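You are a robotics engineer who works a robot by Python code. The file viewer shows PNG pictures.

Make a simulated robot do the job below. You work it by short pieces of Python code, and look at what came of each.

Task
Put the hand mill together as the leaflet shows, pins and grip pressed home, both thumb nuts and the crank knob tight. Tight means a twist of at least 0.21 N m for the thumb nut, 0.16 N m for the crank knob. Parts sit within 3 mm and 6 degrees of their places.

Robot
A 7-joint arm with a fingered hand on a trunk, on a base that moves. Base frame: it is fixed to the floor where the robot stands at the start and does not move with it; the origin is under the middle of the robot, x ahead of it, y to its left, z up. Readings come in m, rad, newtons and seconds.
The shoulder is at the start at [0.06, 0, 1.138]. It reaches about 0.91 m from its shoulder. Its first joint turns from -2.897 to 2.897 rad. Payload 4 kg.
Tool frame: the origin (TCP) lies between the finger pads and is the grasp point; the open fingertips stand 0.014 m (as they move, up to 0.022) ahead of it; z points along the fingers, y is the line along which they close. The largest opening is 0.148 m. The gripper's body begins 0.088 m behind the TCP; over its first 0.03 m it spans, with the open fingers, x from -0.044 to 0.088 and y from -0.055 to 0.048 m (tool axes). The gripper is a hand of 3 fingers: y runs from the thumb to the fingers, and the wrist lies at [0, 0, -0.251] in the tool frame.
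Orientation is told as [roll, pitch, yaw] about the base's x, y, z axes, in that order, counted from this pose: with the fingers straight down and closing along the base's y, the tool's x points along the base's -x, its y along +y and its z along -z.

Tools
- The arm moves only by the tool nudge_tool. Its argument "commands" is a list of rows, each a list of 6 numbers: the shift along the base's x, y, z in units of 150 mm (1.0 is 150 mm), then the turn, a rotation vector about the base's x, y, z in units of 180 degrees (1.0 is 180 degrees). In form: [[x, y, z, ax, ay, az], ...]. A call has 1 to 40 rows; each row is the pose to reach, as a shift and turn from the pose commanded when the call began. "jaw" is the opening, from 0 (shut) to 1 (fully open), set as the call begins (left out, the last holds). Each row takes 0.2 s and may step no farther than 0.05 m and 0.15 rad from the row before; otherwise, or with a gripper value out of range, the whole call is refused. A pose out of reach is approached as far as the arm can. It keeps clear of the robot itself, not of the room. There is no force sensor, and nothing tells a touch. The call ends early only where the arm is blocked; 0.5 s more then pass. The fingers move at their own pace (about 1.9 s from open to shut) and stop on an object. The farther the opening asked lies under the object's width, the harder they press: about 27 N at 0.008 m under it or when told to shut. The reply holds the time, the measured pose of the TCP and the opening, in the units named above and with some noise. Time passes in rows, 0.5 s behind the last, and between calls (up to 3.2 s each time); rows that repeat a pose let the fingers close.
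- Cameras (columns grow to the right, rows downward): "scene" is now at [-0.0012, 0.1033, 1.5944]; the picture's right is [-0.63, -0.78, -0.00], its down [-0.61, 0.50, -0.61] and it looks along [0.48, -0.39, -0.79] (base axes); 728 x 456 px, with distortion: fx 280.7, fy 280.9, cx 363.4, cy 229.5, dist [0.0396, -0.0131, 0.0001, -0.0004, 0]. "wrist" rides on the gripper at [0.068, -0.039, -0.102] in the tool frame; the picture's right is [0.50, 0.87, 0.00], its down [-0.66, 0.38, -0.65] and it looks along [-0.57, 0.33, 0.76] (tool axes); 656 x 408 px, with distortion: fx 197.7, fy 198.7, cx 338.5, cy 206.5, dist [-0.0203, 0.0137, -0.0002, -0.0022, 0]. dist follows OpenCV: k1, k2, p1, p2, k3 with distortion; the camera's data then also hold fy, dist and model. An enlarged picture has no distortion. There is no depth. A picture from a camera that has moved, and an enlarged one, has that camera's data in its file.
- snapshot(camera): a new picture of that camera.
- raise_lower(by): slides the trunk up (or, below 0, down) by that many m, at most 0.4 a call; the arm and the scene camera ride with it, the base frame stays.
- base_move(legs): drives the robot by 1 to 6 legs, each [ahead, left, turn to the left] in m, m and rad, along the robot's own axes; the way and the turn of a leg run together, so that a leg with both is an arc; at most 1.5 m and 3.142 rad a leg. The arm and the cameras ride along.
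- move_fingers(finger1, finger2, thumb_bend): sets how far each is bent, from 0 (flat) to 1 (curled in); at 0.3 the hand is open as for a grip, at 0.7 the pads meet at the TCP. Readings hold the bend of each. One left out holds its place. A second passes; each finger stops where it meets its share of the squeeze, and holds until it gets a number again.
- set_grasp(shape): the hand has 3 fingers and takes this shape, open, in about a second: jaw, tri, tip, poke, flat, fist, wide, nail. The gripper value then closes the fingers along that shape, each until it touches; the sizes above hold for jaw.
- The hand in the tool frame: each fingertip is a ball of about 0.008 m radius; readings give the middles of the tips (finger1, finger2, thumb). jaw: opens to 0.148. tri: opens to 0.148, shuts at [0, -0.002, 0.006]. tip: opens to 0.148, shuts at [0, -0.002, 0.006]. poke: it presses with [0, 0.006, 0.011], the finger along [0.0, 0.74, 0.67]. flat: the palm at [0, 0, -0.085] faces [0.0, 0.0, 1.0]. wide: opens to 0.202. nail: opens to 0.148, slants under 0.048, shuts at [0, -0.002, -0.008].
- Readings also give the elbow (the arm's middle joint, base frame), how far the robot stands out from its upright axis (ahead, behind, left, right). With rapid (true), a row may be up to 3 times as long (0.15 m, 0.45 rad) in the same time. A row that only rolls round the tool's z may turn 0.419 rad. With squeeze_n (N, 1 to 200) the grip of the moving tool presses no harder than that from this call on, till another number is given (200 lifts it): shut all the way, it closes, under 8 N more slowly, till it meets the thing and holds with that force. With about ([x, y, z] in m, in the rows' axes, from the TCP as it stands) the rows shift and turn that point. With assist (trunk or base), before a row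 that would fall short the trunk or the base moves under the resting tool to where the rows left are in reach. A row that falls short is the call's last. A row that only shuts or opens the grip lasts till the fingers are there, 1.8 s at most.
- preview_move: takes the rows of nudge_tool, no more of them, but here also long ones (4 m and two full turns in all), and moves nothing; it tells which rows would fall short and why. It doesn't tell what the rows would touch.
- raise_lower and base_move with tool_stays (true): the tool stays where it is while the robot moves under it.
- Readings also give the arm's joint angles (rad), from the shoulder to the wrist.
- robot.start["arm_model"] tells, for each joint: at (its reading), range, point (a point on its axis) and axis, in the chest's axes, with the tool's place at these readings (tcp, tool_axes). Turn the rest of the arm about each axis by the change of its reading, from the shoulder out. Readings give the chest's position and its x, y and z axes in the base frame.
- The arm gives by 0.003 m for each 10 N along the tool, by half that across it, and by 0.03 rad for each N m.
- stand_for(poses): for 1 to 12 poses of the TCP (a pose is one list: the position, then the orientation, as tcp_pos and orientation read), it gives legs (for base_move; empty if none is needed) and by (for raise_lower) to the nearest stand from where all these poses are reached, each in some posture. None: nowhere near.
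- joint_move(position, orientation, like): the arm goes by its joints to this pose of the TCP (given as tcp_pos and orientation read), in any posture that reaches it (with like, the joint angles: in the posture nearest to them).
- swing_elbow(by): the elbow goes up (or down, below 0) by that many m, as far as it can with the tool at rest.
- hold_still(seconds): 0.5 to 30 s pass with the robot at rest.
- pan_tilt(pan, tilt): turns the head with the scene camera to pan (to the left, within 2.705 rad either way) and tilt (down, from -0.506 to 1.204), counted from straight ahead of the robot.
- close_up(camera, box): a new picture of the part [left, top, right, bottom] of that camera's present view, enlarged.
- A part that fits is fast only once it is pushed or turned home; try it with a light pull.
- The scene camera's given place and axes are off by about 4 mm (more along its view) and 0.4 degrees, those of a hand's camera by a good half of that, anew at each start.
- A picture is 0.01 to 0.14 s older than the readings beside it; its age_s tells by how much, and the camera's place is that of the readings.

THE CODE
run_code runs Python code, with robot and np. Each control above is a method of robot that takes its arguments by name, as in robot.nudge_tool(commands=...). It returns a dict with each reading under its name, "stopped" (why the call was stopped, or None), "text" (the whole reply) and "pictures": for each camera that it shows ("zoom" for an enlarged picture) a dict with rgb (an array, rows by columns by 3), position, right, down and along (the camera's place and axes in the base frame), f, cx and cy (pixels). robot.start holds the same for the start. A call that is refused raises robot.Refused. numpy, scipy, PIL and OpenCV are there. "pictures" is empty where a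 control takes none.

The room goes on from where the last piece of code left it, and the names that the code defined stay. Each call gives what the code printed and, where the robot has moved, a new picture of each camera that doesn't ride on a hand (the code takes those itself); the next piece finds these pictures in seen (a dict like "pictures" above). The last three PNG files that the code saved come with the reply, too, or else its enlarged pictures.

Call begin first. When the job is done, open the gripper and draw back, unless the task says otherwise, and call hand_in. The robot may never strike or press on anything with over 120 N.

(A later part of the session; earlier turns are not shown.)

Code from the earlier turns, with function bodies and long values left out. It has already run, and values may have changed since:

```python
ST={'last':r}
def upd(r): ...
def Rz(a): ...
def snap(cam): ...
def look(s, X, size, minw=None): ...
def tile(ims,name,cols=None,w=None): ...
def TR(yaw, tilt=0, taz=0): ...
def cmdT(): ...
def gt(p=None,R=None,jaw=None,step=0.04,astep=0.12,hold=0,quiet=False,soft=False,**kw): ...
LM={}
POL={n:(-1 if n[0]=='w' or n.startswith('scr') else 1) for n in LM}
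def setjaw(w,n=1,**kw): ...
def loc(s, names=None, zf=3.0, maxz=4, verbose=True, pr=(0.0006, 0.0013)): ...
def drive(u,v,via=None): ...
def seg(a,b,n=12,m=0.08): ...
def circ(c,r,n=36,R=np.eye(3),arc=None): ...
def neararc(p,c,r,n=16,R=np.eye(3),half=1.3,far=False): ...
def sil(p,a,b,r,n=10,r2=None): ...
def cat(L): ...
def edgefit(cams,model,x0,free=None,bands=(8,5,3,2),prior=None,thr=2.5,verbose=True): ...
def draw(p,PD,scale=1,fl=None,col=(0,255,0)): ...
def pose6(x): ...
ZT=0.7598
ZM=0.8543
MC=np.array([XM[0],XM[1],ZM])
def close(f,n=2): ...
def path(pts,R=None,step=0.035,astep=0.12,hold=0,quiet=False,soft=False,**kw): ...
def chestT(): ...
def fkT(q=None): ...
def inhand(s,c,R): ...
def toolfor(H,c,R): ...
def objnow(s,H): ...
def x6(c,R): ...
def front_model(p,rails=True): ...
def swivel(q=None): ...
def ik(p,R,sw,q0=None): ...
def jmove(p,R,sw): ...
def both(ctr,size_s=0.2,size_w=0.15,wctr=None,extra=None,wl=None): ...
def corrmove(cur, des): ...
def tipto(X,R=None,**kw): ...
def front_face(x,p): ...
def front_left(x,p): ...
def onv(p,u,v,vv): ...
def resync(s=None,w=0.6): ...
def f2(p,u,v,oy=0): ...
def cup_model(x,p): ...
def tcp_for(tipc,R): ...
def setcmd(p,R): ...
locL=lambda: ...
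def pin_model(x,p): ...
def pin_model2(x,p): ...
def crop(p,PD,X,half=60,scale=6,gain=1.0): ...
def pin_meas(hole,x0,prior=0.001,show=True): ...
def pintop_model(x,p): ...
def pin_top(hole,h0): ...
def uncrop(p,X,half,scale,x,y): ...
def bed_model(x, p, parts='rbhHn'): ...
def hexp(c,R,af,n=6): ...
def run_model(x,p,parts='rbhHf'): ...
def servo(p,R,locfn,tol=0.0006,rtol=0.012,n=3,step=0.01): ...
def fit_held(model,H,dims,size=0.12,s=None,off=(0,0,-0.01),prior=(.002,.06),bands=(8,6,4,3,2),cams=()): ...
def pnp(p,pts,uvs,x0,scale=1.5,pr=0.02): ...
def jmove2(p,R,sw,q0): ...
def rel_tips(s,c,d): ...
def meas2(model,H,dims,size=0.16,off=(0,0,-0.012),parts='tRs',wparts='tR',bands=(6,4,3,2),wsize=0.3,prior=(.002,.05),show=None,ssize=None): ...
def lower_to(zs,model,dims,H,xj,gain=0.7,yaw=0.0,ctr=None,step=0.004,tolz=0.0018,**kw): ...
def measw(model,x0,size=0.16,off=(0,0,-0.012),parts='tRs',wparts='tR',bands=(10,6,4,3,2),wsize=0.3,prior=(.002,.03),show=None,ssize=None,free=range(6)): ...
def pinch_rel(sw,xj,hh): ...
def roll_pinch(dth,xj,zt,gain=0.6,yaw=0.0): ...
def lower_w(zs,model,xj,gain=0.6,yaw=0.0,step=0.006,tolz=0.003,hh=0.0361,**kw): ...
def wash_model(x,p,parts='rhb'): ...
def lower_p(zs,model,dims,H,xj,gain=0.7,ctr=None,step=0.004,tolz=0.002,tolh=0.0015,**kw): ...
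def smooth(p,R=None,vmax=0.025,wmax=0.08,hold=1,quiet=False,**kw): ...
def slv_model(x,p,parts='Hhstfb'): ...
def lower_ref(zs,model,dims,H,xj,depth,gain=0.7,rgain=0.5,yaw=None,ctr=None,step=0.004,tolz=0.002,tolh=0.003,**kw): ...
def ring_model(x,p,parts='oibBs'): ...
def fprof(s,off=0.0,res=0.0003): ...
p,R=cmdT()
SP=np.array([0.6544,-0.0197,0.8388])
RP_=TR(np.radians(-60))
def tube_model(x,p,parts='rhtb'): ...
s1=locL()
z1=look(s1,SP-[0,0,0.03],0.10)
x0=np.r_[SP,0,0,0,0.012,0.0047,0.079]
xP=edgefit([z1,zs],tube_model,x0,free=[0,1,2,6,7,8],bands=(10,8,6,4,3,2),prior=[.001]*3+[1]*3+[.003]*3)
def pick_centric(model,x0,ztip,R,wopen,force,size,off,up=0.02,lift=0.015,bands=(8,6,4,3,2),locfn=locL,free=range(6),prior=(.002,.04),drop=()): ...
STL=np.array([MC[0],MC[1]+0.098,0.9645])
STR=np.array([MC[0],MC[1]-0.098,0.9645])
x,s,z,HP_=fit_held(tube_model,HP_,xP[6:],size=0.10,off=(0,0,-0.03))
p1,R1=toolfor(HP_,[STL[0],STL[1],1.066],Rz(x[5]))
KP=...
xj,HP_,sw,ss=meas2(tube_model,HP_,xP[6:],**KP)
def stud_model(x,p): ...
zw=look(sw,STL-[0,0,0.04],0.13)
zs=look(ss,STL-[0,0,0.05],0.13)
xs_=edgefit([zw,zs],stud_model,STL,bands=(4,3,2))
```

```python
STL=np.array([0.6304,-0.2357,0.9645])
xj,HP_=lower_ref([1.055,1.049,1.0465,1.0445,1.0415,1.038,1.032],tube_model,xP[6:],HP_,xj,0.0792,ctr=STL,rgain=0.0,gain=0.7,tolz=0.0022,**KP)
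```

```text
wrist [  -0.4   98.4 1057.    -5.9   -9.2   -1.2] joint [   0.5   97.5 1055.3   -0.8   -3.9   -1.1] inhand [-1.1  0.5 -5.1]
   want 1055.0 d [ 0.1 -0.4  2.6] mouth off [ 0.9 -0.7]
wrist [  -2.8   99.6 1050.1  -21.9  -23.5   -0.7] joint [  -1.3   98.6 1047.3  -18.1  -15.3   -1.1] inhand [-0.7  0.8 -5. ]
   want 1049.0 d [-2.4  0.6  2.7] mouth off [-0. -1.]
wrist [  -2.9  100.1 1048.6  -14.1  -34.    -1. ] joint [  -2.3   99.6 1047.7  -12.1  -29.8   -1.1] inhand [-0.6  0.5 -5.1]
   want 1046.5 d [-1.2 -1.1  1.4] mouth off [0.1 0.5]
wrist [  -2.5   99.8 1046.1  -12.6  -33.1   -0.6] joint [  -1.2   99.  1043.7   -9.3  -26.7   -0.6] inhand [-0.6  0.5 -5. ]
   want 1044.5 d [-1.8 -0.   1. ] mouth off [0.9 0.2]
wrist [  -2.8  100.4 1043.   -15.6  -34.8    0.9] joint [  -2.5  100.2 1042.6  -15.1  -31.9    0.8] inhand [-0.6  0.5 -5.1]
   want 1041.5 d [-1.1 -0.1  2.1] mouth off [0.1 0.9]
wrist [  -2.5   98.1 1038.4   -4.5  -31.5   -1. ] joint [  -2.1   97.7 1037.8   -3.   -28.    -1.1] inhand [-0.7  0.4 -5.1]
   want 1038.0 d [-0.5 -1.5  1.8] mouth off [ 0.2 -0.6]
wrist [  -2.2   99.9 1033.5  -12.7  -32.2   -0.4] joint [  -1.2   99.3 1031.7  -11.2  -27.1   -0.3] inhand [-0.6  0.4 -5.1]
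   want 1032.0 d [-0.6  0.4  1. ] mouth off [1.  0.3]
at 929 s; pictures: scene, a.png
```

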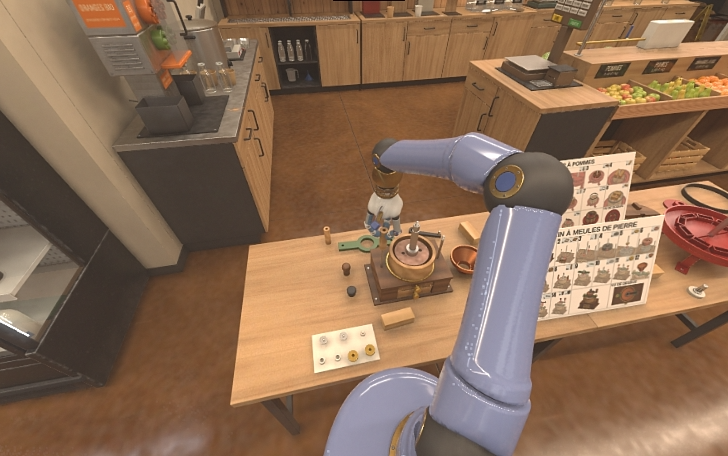

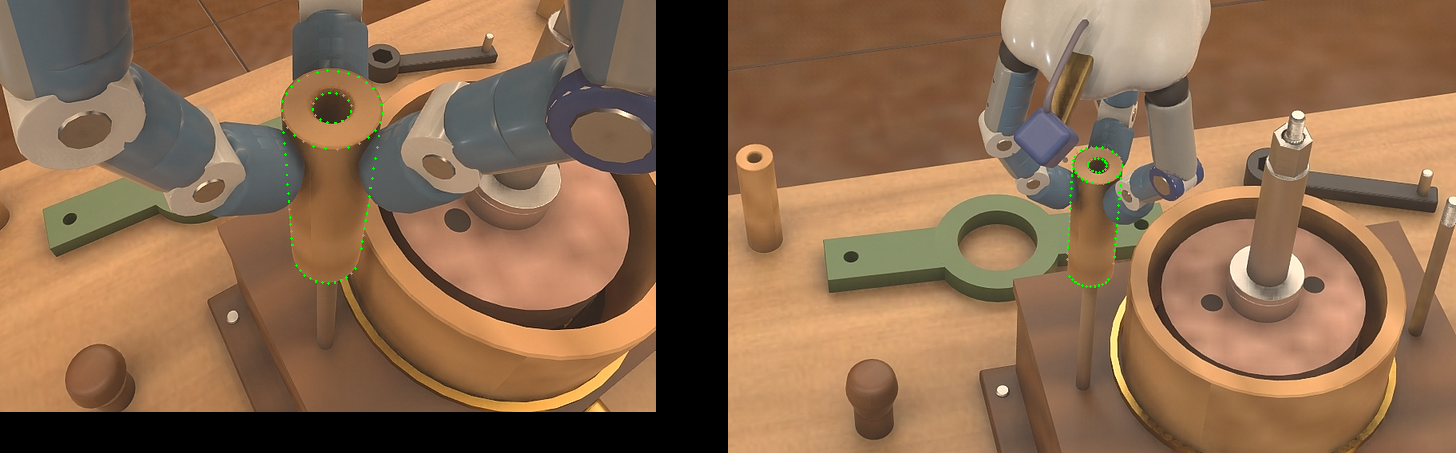

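```python
xj,HP_=lower_ref([1.022,1.005,0.985,0.965,0.948,0.939,0.9355,0.9335],tube_model,xP[6:],HP_,xj,0.01,ctr=STL,rgain=0.0,gain=0.6,step=0.006,tolz=0.003,**KP)
```

```text
wrist [  -2.5   99.2 1023.9  -12.1  -28.8   -0.1] joint [  -1.9   98.8 1023.4   -9.9  -24.5   -0.1] inhand [-0.5  0.3 -5.3]
   want 1022.0 d [-0.9  0.3  2.8] mouth off [-1.6  0.6]
wrist [  -0.6   99.  1004.4  -15.7   -4.1   -0.5] joint [  -0.6   98.9 1004.4  -15.4   -3.8   -0.5] inhand [-0.4  0.9 -5.2]
   want 1005.0 d [-0.   0.4  1. ] mouth off [-0.5  0.6]
wrist [ -0.8  99.  984.6 -11.5  -7.7  -0.5] joint [  0.6  98.1 982.2  -8.6   0.9  -0.5] inhand [-0.3  0.8 -5.5]
   want 985.0 d [-0.4  0.8  0.8] mouth off [ 0.6 -0.1]
wrist [ -1.1  97.9 968.    5.4 -14.4   0.1] joint [ -0.5  97.5 967.    7.1 -11.    0.1] inhand [-1.   0.6 -5.1]
   want 965.0 d [-0.6 -0.   0.6] mouth off [-0.3 -0.5]
wrist [ -0.7  99.2 947.9  -8.  -12.1   0.5] joint [ -0.6  99.1 947.7  -7.  -10.2   0.6] inhand [-0.8  0.9 -4.4]
   want 948.0 d [-0.1  1.6  0.8] mouth off [-0.4  0.9]
wrist [ -0.   98.3 938.9  -4.4  -0.2  -0.7] joint [  0.4  97.6 937.7   1.4   0.5   0. ] inhand [-0.5  0.8 -4.8]
   want 939.0 d [0.1 0.3 0.4] mouth off [ 0.5 -0.5]
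wrist [ -1.3  98.8 938.   -8.9  -6.6  -0.4] joint [ -0.8  98.3 937.   -5.6  -4.1  -0.3] inhand [-0.5  1.  -4.8]
   want 935.5 d [-1.5  0.6  2.5] mouth off [-0.7  0.1]
wrist [ -1.   99.3 935.6  -6.5  -3.1  -0.3] joint [ -0.7  99.1 935.   -5.7  -1.1  -0.3] inhand [-0.8  1.  -5. ]
   want 933.5 d [-0.8  0.8  2. ] mouth off [-0.6  1. ]
at 937 s; pictures: scene, a.png
```

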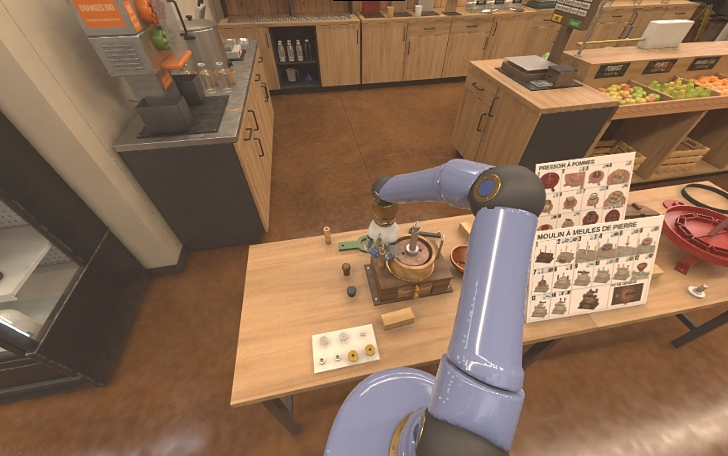

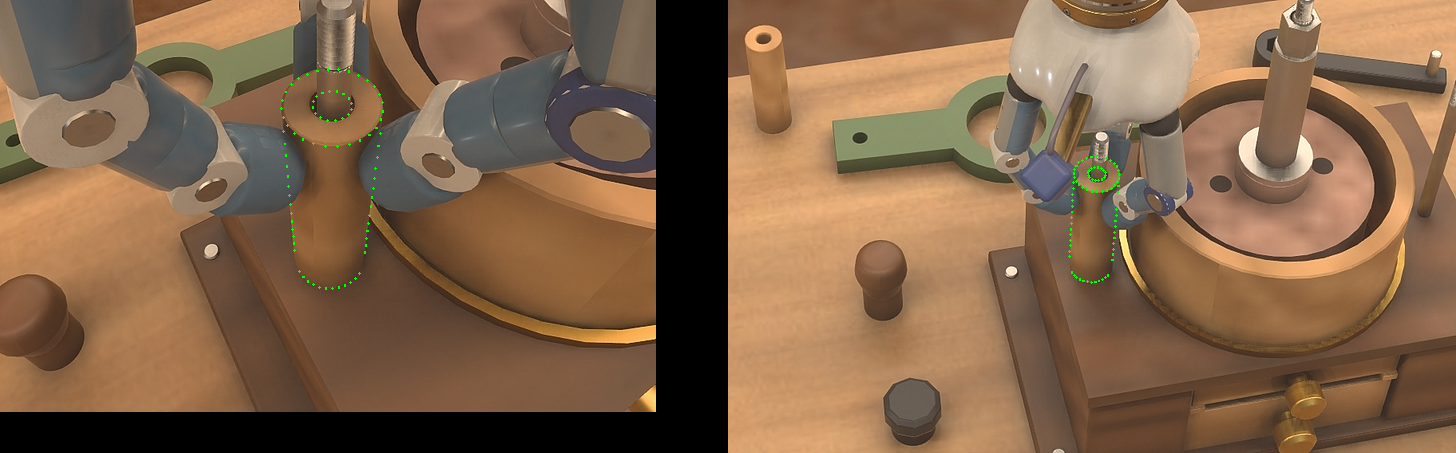

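```python
setjaw(0.034,n=4)
p,R=cmdT(); gt(p+[0,0,0.055],R,step=0.015,hold=1)
x0=np.r_[STL[0],STL[1],0.934,0,0,0,xP[6:]]
xSpL,_,sw,ss=measw(tube_model,x0,size=0.12,off=(0,0,-0.035),parts='tRS',wparts='tRS',bands=(5,3,2),ssize=0.15,show='a.png')
p,R=cmdT(); gt(p+[0,0.06,0.09],R,step=0.04)
drive(0.21,-0.17)
SP1=np.array([0.8635,-0.0763,0.8388]); RP0=TR(0.0)
path([(SP1+[-0.03,0,0.16],RP0),(SP1+[0,0,0.05],RP0)],step=0.04,hold=1,jaw=0.045/0.148)
upd(robot.pan_tilt(pan=0.0,tilt=0.85))
s1=locL(); z1=look(s1,SP1-[0,0,0.03],0.10)
ss=loc(snap('scene'),verbose=False); zs=look(ss,SP1-[0,0,0.04],0.13)
x0=np.r_[SP1,0,0,0,xP[6:]]
xP1=edgefit([z1],tube_model,x0,free=[0,1],bands=(20,14,10,8,6,4,3,2),prior=[.003]*3+[1]*3+[.003]*3)
tile([draw(z,tube_model(xP1,z)) for z in (z1,zs)],'b.png')
```

```text
t=939.9 pT=[ 626.6194 -234.6865 984.2  ] d=[-3.4221 0.8398 0.7155] dR=[-3.0292 1.7844 0.2909] yaw=-60.0 w=0.0335 q=[0.63, 0.784, 0.833, 1.621, -0.688, 1.014, -0.094]
joint [ -0.8  98.9 934.6  -2.4  -4.9   0. ] inhand [ 0.5  1.9 49.1]
t=941.0 pT=[ 631.3624 -172.848 1075.8  ] d=[1.3209 2.6783 2.3155] dR=[-3.8958 1.2853 0.2894] yaw=-60.0 w=0.0335 q=[0.543, 0.681, 0.922, 1.497, -0.592, 1.223, -0.052]
robot [ 0.2072 -0.1702  1.1535] head 0.008850431317894258 None t=943.0 pT=[ 779.1518 -142.1755 1075.2  ] d=[0. 0. 0.] dR=[0. 0. 0.] yaw=-59.9 w=0.0335 q=[0.543, 0.682, 0.922, 1.496, -0.592, 1.223, -0.052]
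t=945.9 pT=[863.2846 -78.4548 889.8  ] d=[-0.2154 -2.1548 1.  ] dR=[-3.0029 1.9956 2.903 ] yaw=0.2 w=0.0441 q=[0.264, 1.251, 0.908, 1.075, -0.934, 1.199, -0.988]
fit [858.11 -74.33 838.8    0.     0.     0.    11.9    4.6   79.2 ] inl [0.75]
at 947 s; pictures: scene, a.png, b.png
```

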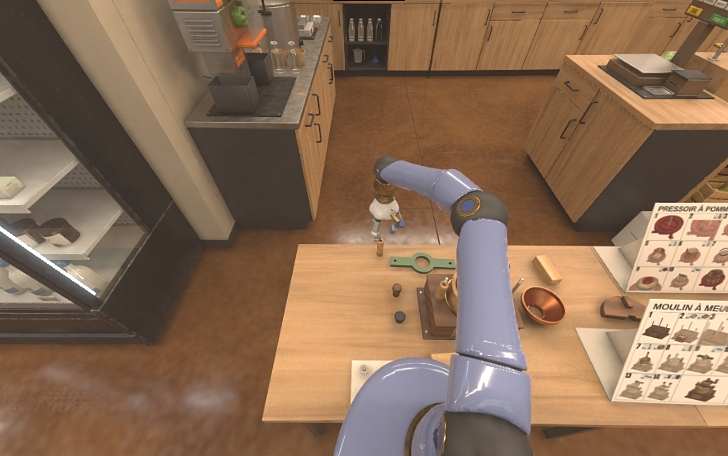

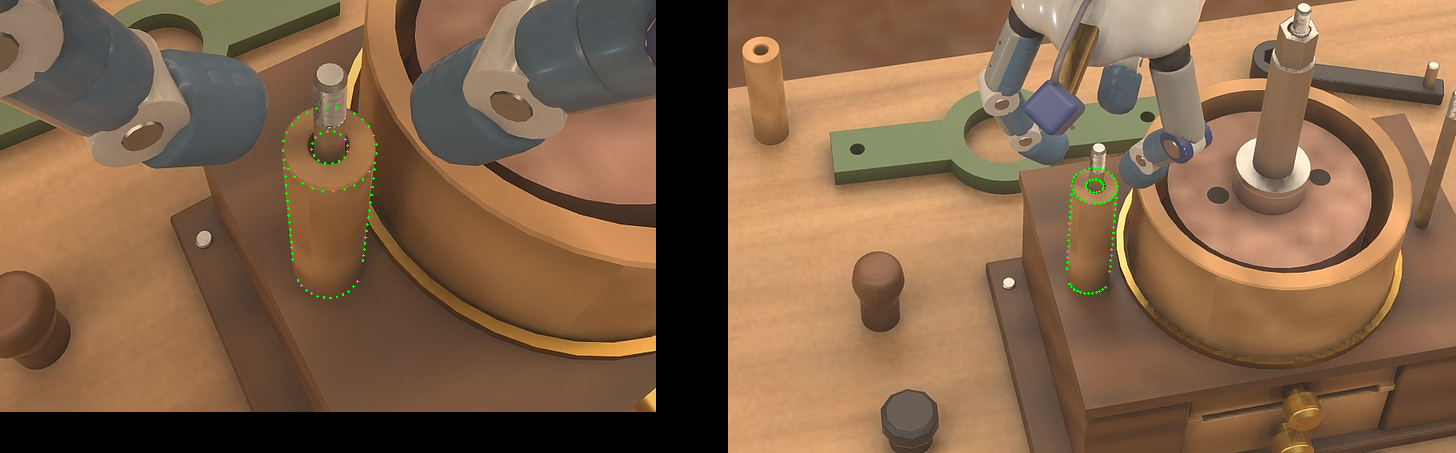

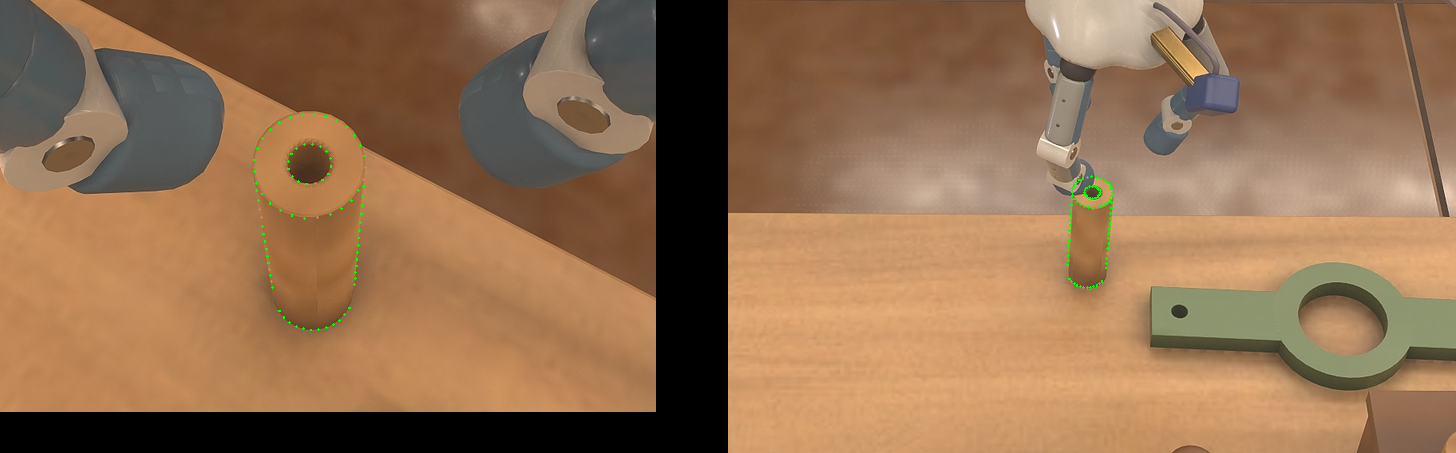

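```python
LM['sp1']=dict(X=xP1[:3].copy(),r=0.0047)
x,HP_=pick_centric(tube_model,xP1,0.8298,RP0,0.04,10,0.10,(0,0,-0.03),drop=['sp1'])
```

```text
Traceback (most recent call last):
  File "code100", line 5, in servo
    s=locfn(); pt,Rt=tool_from_cam(s); e=pt-p; er=Rot.from_matrix(Rt@R.T).as_rotvec()
  File "code81", line 10, in <lambda>
    locL=lambda:loc(snap('wrist'),verbose=False)
                ~~~^^^^^^^^^^^^^^^^^^^^^^^^^^^^^
  File "code30", line 11, in loc
    V=dict(s=s,Z=gather(s,names,zf) if names else [],pose=(s['position'],camR(s))); detect(V,0.004)
                                                                                    ~~~~~~^^^^^^^^^
  File "code24", line 38, in detect
    X,sc=findblob(z,LM[n]['X'],LM[n]['r'],POL[n],search)
                                          ~~~^^^
KeyError: 'sp1'
at 948 s; pictures: scene, 2691_zoom.png, 2692_zoom.png
```

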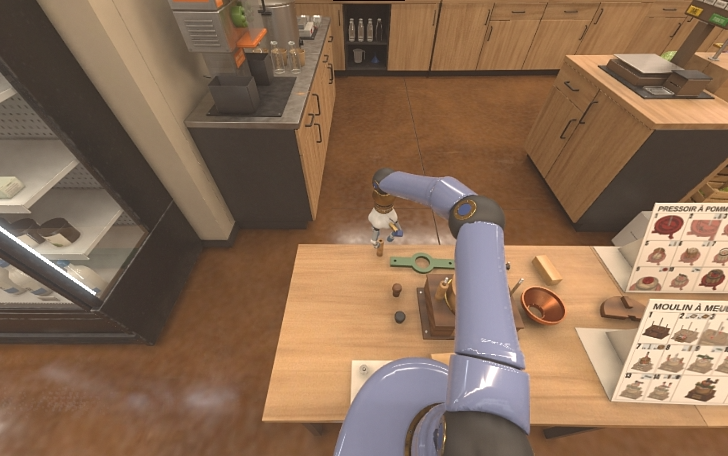

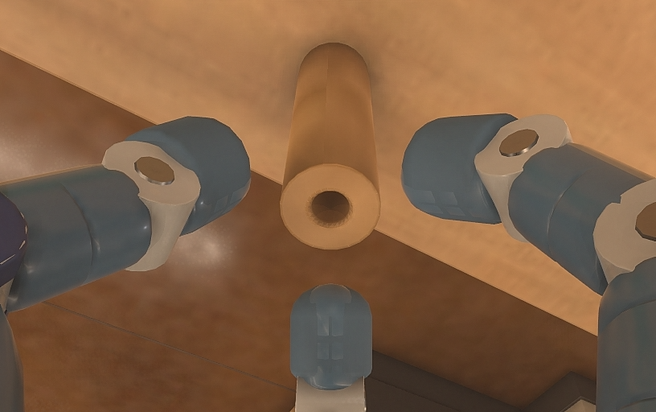

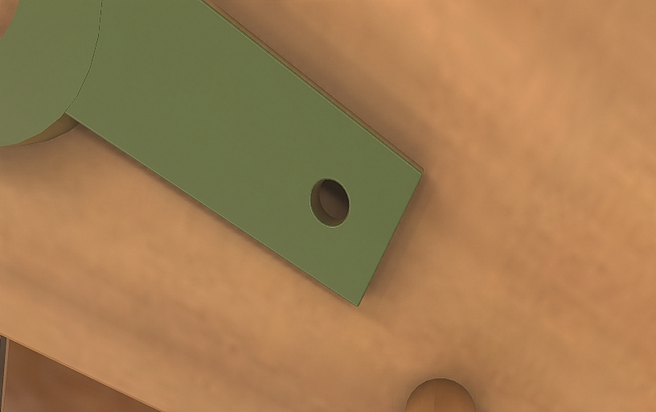

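```python
POL['sp1']=POL['sp2']
x,HP_=pick_centric(tube_model,xP1,0.8298,RP0,0.04,10,0.10,(0,0,-0.03),drop=['sp1'])
```

```text
servo err [-1.72 -1.63  1.07] [-0.1 -0.2  1.5]
 servo err [ 0.37 -0.54  0.6 ] [-1.7  0.6 -0.3]
 servo err [ 0.47  1.97 -1.78] [-1.6 -0.2  0.7]
 servo err [-0.32  0.08 -0.19] [-1.5  1.   1.2]
closed w 0.0189 [[ 15.    9.2   5.3]
 [-15.5   8.3   5.1]
 [  0.4 -15.5   4.2]]
fit [856.29 -72.86 841.97 -15.09  -7.27  -0.14  11.9    4.6   79.2 ] inl [0.77]
fit [856.19 -73.   854.75 -15.12 -11.99  -1.16  11.9    4.6   79.2 ] inl [0.67]
inhand [ 1.4471  1.4211 -6.3015]
at 954 s; pictures: scene, b.png
```

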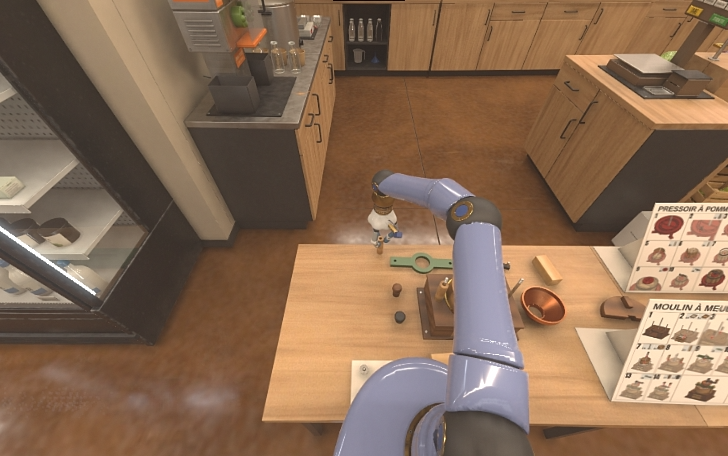

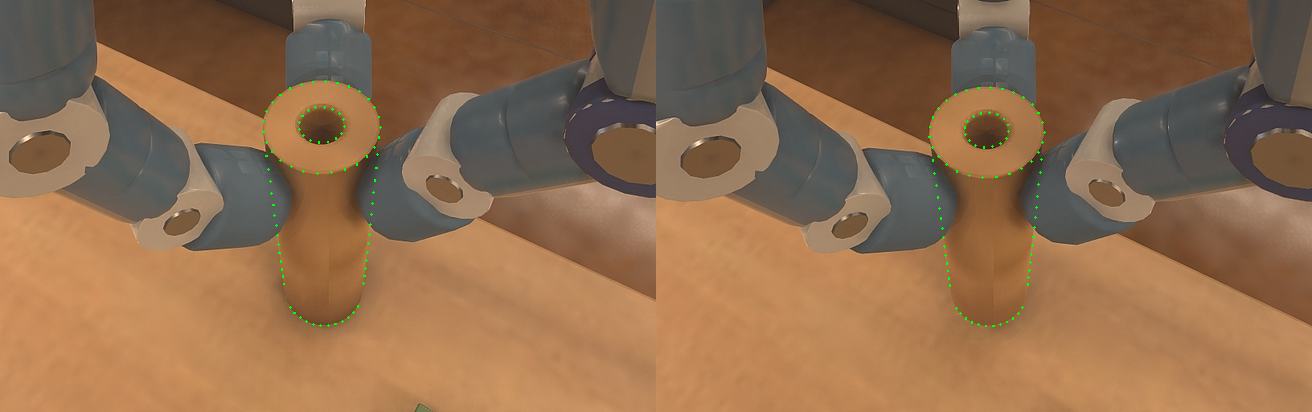

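```python
p1,R1=toolfor(HP_,[0.78,-0.17,1.15],Rz(x[5])); smooth(p1,R1,vmax=0.045)
drive(0.08,-0.33)
x,s,z,HP_=fit_held(tube_model,HP_,xP[6:],size=0.10,off=(0,0,-0.03))
p1,R1=toolfor(HP_,[STR[0],STR[1],1.15],Rz(x[5])); smooth(p1,R1,vmax=0.04)
p1,R1=toolfor(HP_,[STR[0],STR[1],1.066],Rz(x[5])); smooth(p1,R1,vmax=0.03)
upd(robot.pan_tilt(pan=-0.2,tilt=0.8))
xj,HP_,sw,ss=meas2(tube_model,HP_,xP[6:],**KP)
zw=look(sw,STR-[0,0,0.04],0.13); zs=look(ss,STR-[0,0,0.05],0.13)
xs_=edgefit([zw,zs],stud_model,STR,bands=(4,3,2)); print((xs_-STR)*1000)
tile([draw(z,stud_model(xs_,z)) for z in (zw,zs)],'b.png')
```

```text
t=956.4 pT=[ 780.715 -172.8442 1143.8  ] d=[-0.6688 -1.5046 0.1335] dR=[-3.8566 -0.0726 2.663 ] yaw=0.2 w=0.0189 q=[0.663, 0.761, 1.164, 1.295, -0.674, 1.511, -1.14]
robot [ 0.0809 -0.3362  1.1536] head 0.013437679918207213 None t=958.8 pT=[ 653.7634 -335.6175 1144.8  ] d=[0. 0. 0.] dR=[0. 0. 0.] yaw=0.3 w=0.0207 q=[0.663, 0.761, 1.164, 1.297, -0.674, 1.51, -1.138]
fit [ 652.71 -333.3  1150.76    1.03   18.62    5.43   11.9     4.6    79.2 ] inl [0.69]
t=959.9 pT=[ 633.7715 -433.704 1142.9  ] d=[ 1.7816 -0.5633 -0.3231] dR=[ 2.8267 0.3362 -0.6265] yaw=0.3 w=0.0207 q=[0.913, 0.717, 1.182, 1.382, -0.648, 1.456, -1.326]
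t=961.5 pT=[ 632.6166 -433.3087 1058.  ] d=[ 0.6268 -0.168 -1.2231] dR=[ 0.8268 0.3238 -0.6428] yaw=0.3 w=0.0198 q=[0.92, 0.796, 1.126, 1.548, -0.733, 1.264, -1.253]
wrist [   0.1  -97.4 1064.4    2.4  -18.6    5.1] joint [  -0.   -97.4 1064.4    2.3  -18.8    5.1] inhand [ 1.5  1.2 -6.5]
fit [ 630.23 -431.85  964.82] inl [0.85, 0.98]
[-0.2387 -0.028   0.318 ]
at 963 s; pictures: scene, a.png, b.png
```

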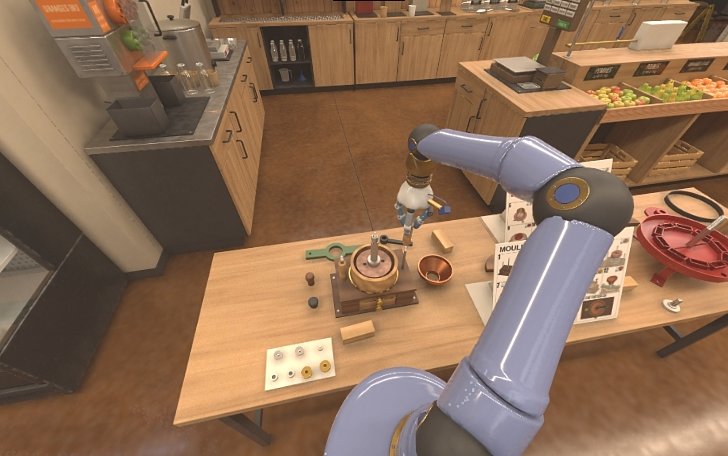

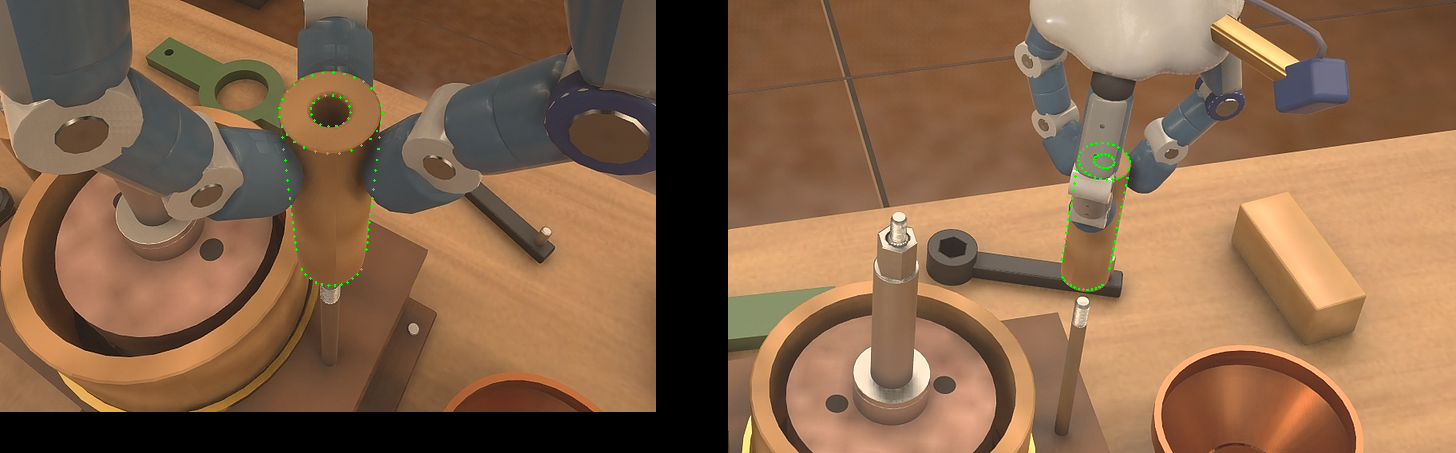

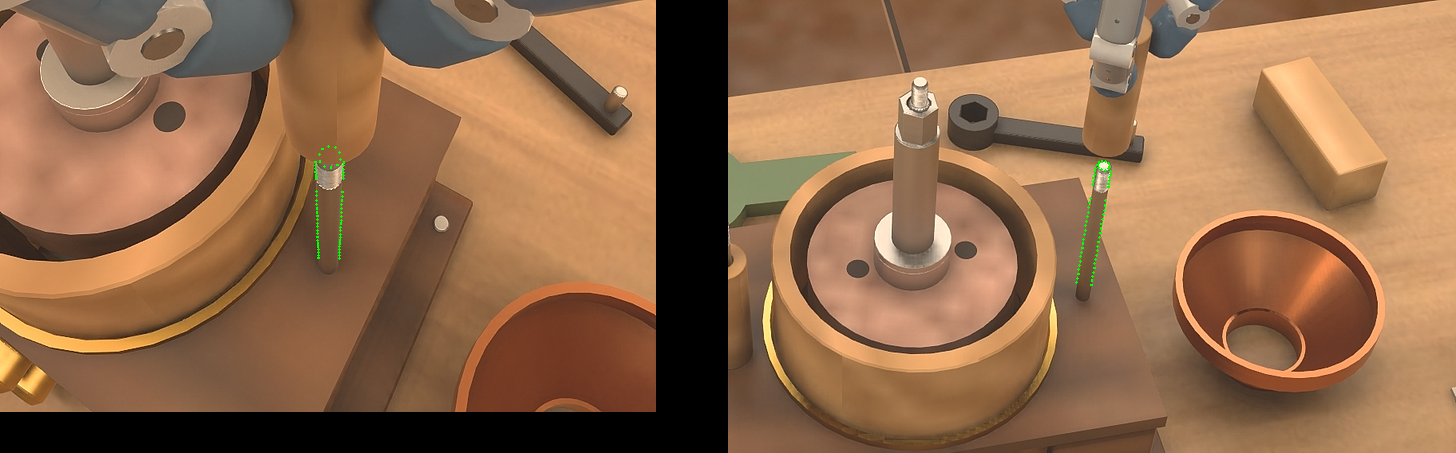

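```python
STR=np.array([0.6303,-0.43185,0.9646])
xj,HP_=lower_ref([1.055,1.049,1.0465,1.0445,1.0415,1.038,1.032],tube_model,xP[6:],HP_,xj,0.0792,ctr=STR,rgain=0.0,gain=0.7,tolz=0.0022,**KP)
```

```text
wrist [  -0.2  -98.9 1053.9    3.   -19.4    5.6] joint [   0.3  -98.7 1052.9    2.5  -16.7    5.6] inhand [ 1.5  1.3 -6.5]
   want 1055.0 d [ 2.2  0.6 -1.7] mouth off [ 1.8 -0.5]
wrist [  -1.1  -98.2 1050.4   12.3    0.5    5.8] joint [  -0.8  -98.1 1049.8   12.5    2.3    5.9] inhand [ 1.3  1.2 -6.1]
   want 1049.0 d [ 2.5 -0.3 -0.8] mouth off [-0.8  0.9]
wrist [  -0.6  -99.3 1046.9   12.3    4.3    6.6] joint [  -0.8  -99.5 1047.1   14.3    2.5    6.8] inhand [ 1.2  1.2 -6.2]
   want 1046.5 d [ 1.1 -1.8 -1.2] mouth off [-0.9 -0.3]
wrist [  -0.8 -100.  1045.1   14.2    2.6    5.9] joint [  -0.4  -99.7 1043.8   12.8    3.4    6.2] inhand [ 1.3  1.2 -6.3]
   want 1044.5 d [ 0.2 -1.6 -0.9] mouth off [-0.5 -0.6]
wrist [  -0.8  -98.8 1042.3   13.3    2.7    6. ] joint [  -0.5  -98.8 1041.7   13.4    4.     6. ] inhand [ 1.4  1.1 -6.4]
   want 1041.5 d [ 0.   0.5 -1.1] mouth off [-0.7  0.3]
wrist [  -0.3 -100.1 1038.9   16.7    6.7    5.5] joint [   0.  -100.  1038.2   16.6    8.1    5.5] inhand [ 1.1  0.9 -6.5]
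   want 1038.0 d [ 1.2 -0.5 -0.7] mouth off [-0.4 -0.7]
wrist [   0.2  -98.2 1032.8   12.6    7.5    5.6] joint [   0.3  -98.2 1032.6   12.6    8.3    5.6] inhand [ 1.   0.9 -6.4]
   want 1032.0 d [ 0.5  0.3 -0.6] mouth off [-0.2  0.9]
at 968 s; pictures: scene, a.png
```

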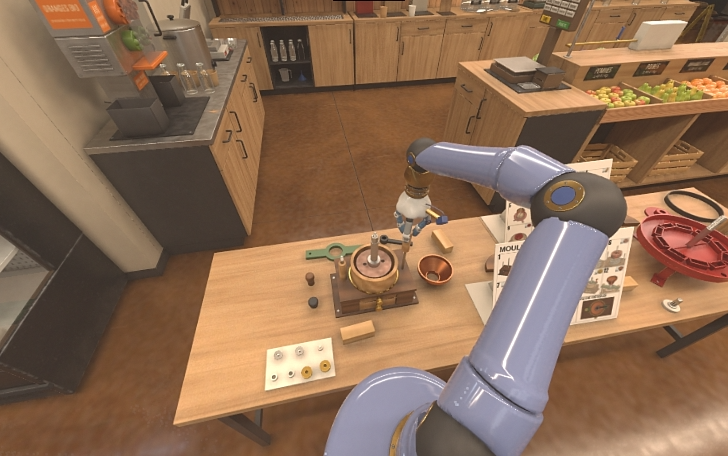

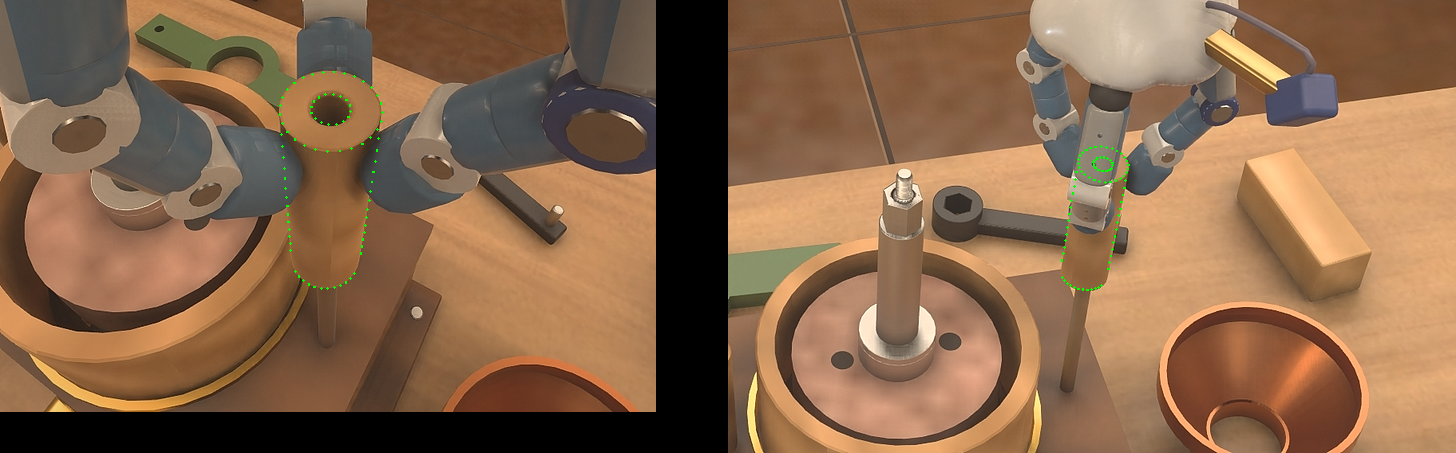

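```python
xj,HP_=lower_ref([1.022,1.005,0.985,0.965,0.948,0.940,0.936,0.9345],tube_model,xP[6:],HP_,xj,0.01,ctr=STR,rgain=0.0,gain=0.6,step=0.006,tolz=0.003,**KP)
assert xj[2]<0.938
setjaw(0.034,n=4)
p,R=cmdT(); gt(p+[0,0,0.055],R,step=0.015,hold=1)
x0=np.r_[STR[0],STR[1],0.934,0,0,0,xP[6:]]
xSpR,_,sw,ss=measw(tube_model,x0,size=0.12,off=(0,0,-0.035),parts='tRS',wparts='tRS',bands=(5,3,2),ssize=0.15,show='a.png')
```

```text
wrist [  -0.7  -99.  1022.7    4.3    0.9    5.3] joint [  -0.6  -99.  1022.5    4.6    1.4    5.4] inhand [ 1.6  1.  -7. ]
   want 1022.0 d [-0.6 -0.3 -0.1] mouth off [-0.5 -0.9]
wrist [   0.4  -98.1 1004.1    4.1    2.5    7.9] joint [   0.5  -98.1 1003.9    3.5    3.5    7.8] inhand [ 1.7  1.  -7.1]
   want 1005.0 d [ 1.6 -1.9 -1.9] mouth off [ 0.7 -0. ]
wrist [  0.2 -97.6 986.9  -8.6  13.6   5.4] joint [  0.9 -97.3 986.2 -11.3  19.1   5.3] inhand [ 1.7  1.  -7.2]
   want 985.0 d [ 1.2  1.7 -0.8] mouth off [0.8 0.6]
wrist [  0.  -97.6 964.6   2.1   7.    6.4] joint [  0.2 -97.6 964.1   2.3   8.1   6.4] inhand [ 1.2  1.1 -6.5]
   want 965.0 d [ 2.3  0.5 -1.1] mouth off [0.3 0.5]
wrist [ -0.8 -98.  947.6   2.2 -12.5   5.6] joint [ -0.6 -97.9 947.3   0.8 -10.3   5.6] inhand [ 1.8  1.2 -6.4]
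   want 948.0 d [ 1.7 -0.2 -0.7] mouth off [-0.3  0.1]
wrist [ -1.4 -98.3 940.4   1.3 -23.2   6.1] joint [ -1.1 -98.2 939.9   0.8 -20.5   6. ] inhand [ 2.   1.6 -6.1]
   want 940.0 d [ 1.1 -0.7 -0.6] mouth off [-0.7 -0.2]
wrist [  0.7 -98.  934.8  -1.3  -1.6   5.3] joint [  0.  -98.5 936.2   3.2  -3.    5.5] inhand [ 0.6  2.  -4.7]
   want 936.0 d [ 1.6 -0.6 -2.3] mouth off [ 0.2 -0.5]
wrist [  0.3 -97.4 933.8  -2.8  -2.    6. ] joint [ -0.1 -97.6 934.3  -3.3  -3.9   5.9] inhand [ 1.   1.9 -5.5]
   want 934.5 d [ 1.   0.1 -1. ] mouth off [0.1 0.4]
t=978.0 pT=[ 632.358 -434.2159 984.2  ] d=[ 1.0383 -1.354 -1.2345] dR=[-2.1657 -0.6981 2.3316] yaw=0.5 w=0.0338 q=[0.89, 0.887, 1.038, 1.63, -0.827, 1.115, -1.194]
joint [  0.3 -97.7 934.3   1.    2.5   0.1] inhand [ 1.2  2.  49.4]
at 978 s; pictures: scene, a.png
```

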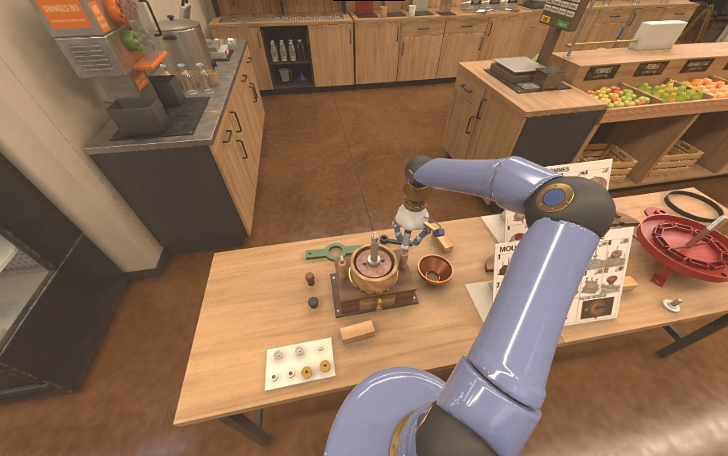

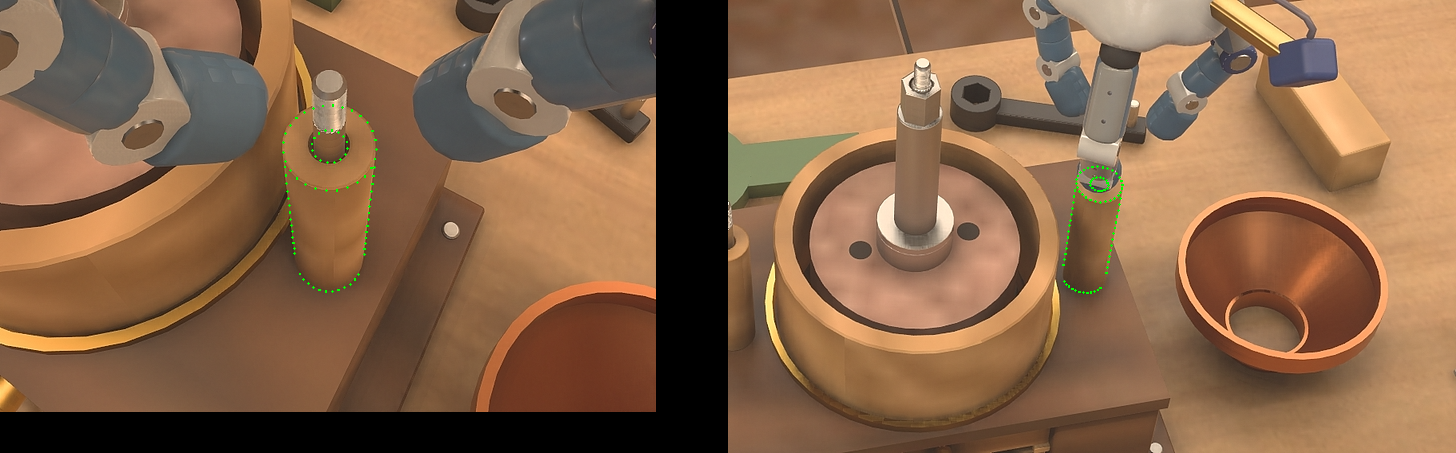

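```python
p,R=cmdT(); gt([p[0],p[1],1.10],R,step=0.035)
gt([0.60,-0.36,1.11],TR(np.radians(-50)),step=0.035,jaw=0.10/0.148)
drive(0.20,-0.20)
BRc=np.array([0.81525,-0.2263,0.7728]); yawB=np.arctan2(0.196,0.0091)
RBr=TR(yawB-np.pi)
path([(BRc+[0,0,0.30],RBr),(BRc+[0,0,0.075],RBr)],step=0.04,hold=1)
upd(robot.pan_tilt(pan=-0.05,tilt=0.85))
def br_model(x,p,parts='oihaeb'):
    c,R=pose6(x);ro,ri,w,hl,th=x[6:11];a=R[:,2];L=[]
    al=np.arcsin(w/ro)+0.06
    if 'o' in parts: L+=[circ(c,ro,16,R,(al,np.pi-al)),circ(c,ro,16,R,(np.pi+al,2*np.pi-al))]
    if 'i' in parts: L.append(circ(c,ri,32,R))
    if 'h' in parts: L+=[circ(c+R@np.array([sg*0.098,0,0]),0.00485,14,R) for sg in(1,-1)]
    x0=np.sqrt(ro**2-w**2)
    if 'a' in parts: L+=[seg(c+R@np.array([sg*x0,s2*w,0]),c+R@np.array([sg*hl,s2*w,0]),12) for sg in(1,-1) for s2 in(1,-1)]
    if 'e' in parts: L+=[seg(c+R@np.array([sg*hl,-w,0]),c+R@np.array([sg*hl,w,0]),6) for sg in(1,-1)]
    if 'b' in parts:
        d=R.T@(p['position']-c); s2=np.sign(d[1])
        if abs(d[1])>2.5*w: L+=[seg(c+R@np.array([sg*(x0+0.01),s2*w,-th]),c+R@np.array([sg*hl,s2*w,-th]),10) for sg in(1,-1)]
        L.append(neararc(p,c-a*th,ri,12,R,0.9,far=True))
    return cat(L)
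s1=locL(); z1=look(s1,BRc,0.17)
ss=loc(snap('scene'),verbose=False); zs=look(ss,BRc,0.2)
x0=np.r_[BRc,0,0,yawB,0.039,0.027,0.016,0.114,0.012]
xBr=edgefit([z1,s1,zs],br_model,x0,free=[0,1,2,5,6,7,8,9,10],bands=(10,8,6,4,3,2),prior=[.001]*3+[1,1,.02]+[.005]*5)
tile([draw(z,br_model(xBr,z)) for z in (z1,s1,zs)],'a.png',cols=2)
```

```text
t=979.4 pT=[ 633.4851 -434.5152 1100.  ] d=[ 2.1655 -1.6533 0.  ] dR=[-1.1658 -0.6904 2.3403] yaw=0.5 w=0.0338 q=[0.925, 0.752, 1.157, 1.477, -0.686, 1.353, -1.293]
t=981.4 pT=[ 601.535 -360.5744 1109.1  ] d=[ 1.535 -0.5744 -0.9  ] dR=[-1.7795 -4.1028 -0.4314] yaw=-50.0 w=0.0984 q=[0.812, 0.546, 1.042, 1.637, -0.496, 1.244, -0.354]
robot [ 0.2067 -0.2026  1.1554] head -0.0016301705504807584 None t=983.2 pT=[ 727.5263 -235.2345 1109.  ] d=[0. 0. 0.] dR=[0. 0. 0.] yaw=-50.8 w=0.0984 q=[0.812, 0.548, 1.042, 1.634, -0.496, 1.246, -0.358]
t=986.2 pT=[ 815.4615 -228.701  849.1  ] d=[ 0.2115 -2.401  1.3  ] dR=[-2.1368 -2.9041 0.0946] yaw=-92.7 w=0.0984 q=[0.403, 1.082, 0.59, 1.396, -0.698, 0.874, 0.438]
fit [ 815.22 -226.41  772.41    0.      0.   1525.08   42.07   26.78   17.87  115.26   13.57] inl [0.8, 0.9, 0.91]
at 987 s; pictures: scene, a.png
```

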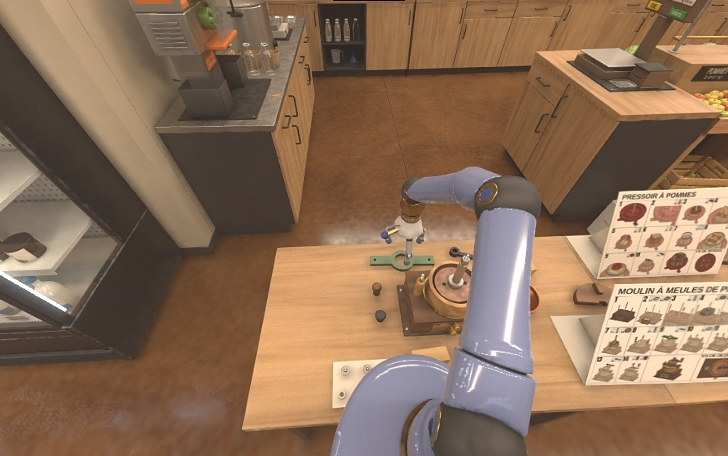

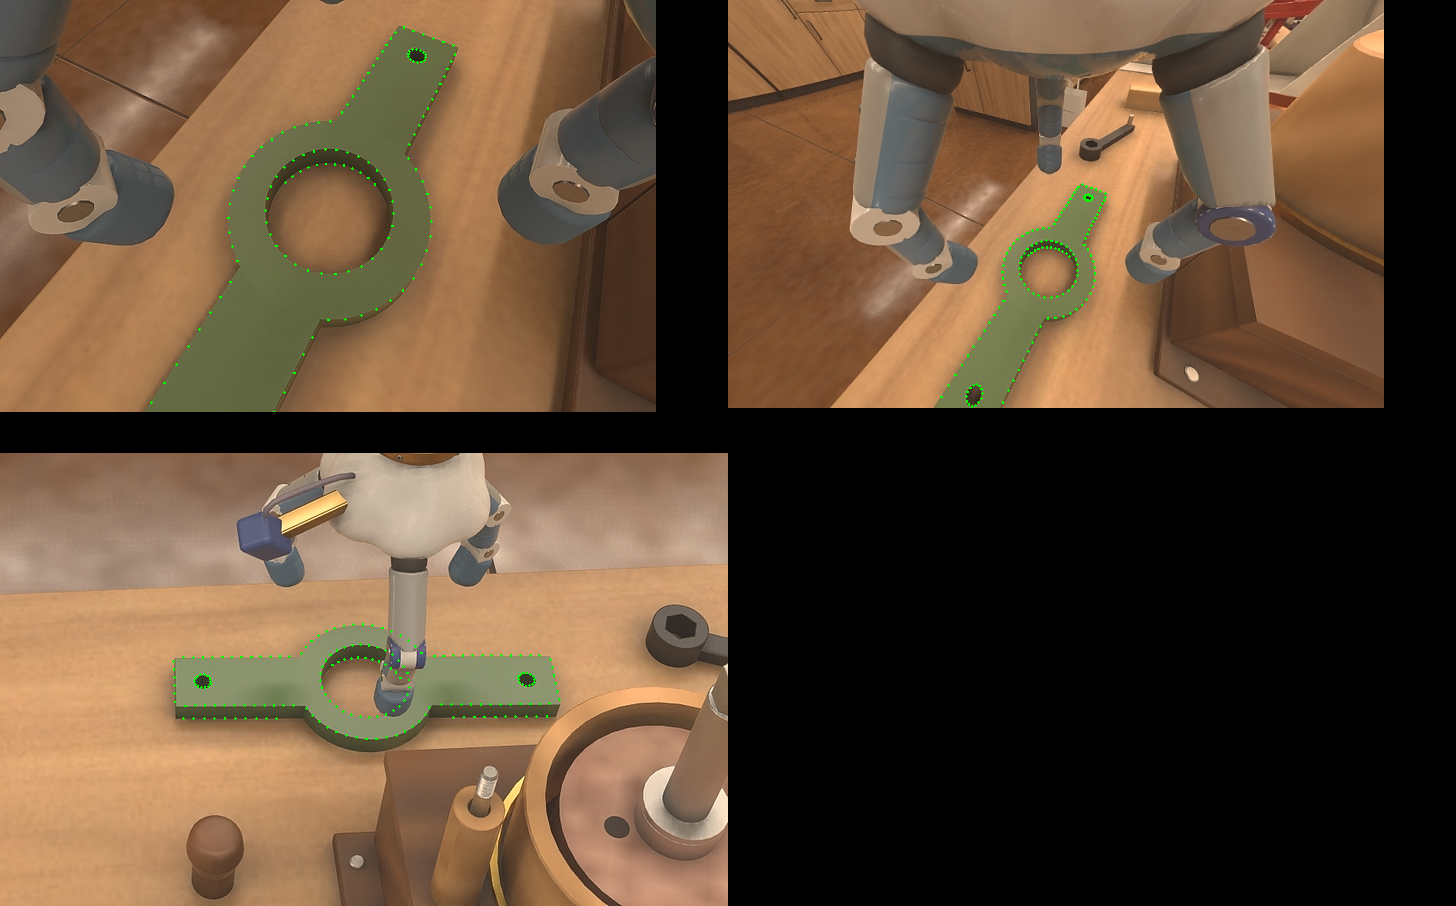

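```python
xBr[10]=0.013
dBr=np.array([np.cos(yawB-np.pi/2),np.sin(yawB-np.pi/2),0])
pBr=np.array([xBr[0],xBr[1],ZT+0.0088+0.006])+0.0015*dBr
gt(pBr+[0,0,0.025],RBr,jaw=0.108/0.148,step=0.02,hold=1,squeeze_n=200)
s=servo(pBr+[0,0,0.025],RBr,locL,n=2,tol=0.0008)
gt(pBr+[0,0,0.005],RBr,step=0.007,hold=1)
s=servo(pBr+[0,0,0.005],RBr,locL,n=2,tol=0.0008)
gt(pBr,RBr,step=0.003,hold=1)
s=locL(); z=look(s,BRc,0.15)
x=edgefit([z,s],br_model,xBr,free=[0,1,2,5],bands=(6,4,3,2))
rel_tips(s,x[:3]-[0,0,0.013],dBr)
tile([draw(z,br_model(x,z)),draw(s,br_model(x,s))],'a.png')
```

```text
t=988.6 pT=[ 816.485 -226.1159 800.9  ] d=[-0.2309 0.364  1.3  ] dR=[-2.1832 -3.903  0.0956] yaw=-92.7 w=0.1048 q=[0.368, 1.175, 0.541, 1.358, -0.721, 0.806, 0.45]
 servo err [-1.46 -0.28  0.36] [-2.  -4.4 -1.3]
 servo err [-1.19 -0.07  0.03] [-1.7 -4.8 -1.5]
t=990.2 pT=[ 818.039 -226.8124 781.2  ] d=[ 1.323 -0.3325 1.6  ] dR=[-2.1832 -3.903  0.0956] yaw=-92.7 w=0.1048 q=[0.354, 1.222, 0.524, 1.323, -0.728, 0.787, 0.447]
 servo err [ 0.4   0.07 -0.25] [-2.  -1.2 -0.4]
t=991.3 pT=[ 817.0782 -227.0897 773.5  ] d=[ 0.3622 -0.6097 -1.1  ] dR=[-2.1832 -3.903  0.0956] yaw=-92.7 w=0.1072 q=[0.351, 1.232, 0.518, 1.318, -0.73, 0.778, 0.449]
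fit [ 815.07 -226.16  772.96    0.      0.   1525.86   42.07   26.78   17.87  115.26   13.  ] inl [0.72, 0.8]
  tip along,side,up [33.  54.4  7.7]
  tip along,side,up [ 33.6 -52.7   9.1]
  tip along,side,up [-59.6  -0.2   7. ]
at 991 s; pictures: scene, a.png
```

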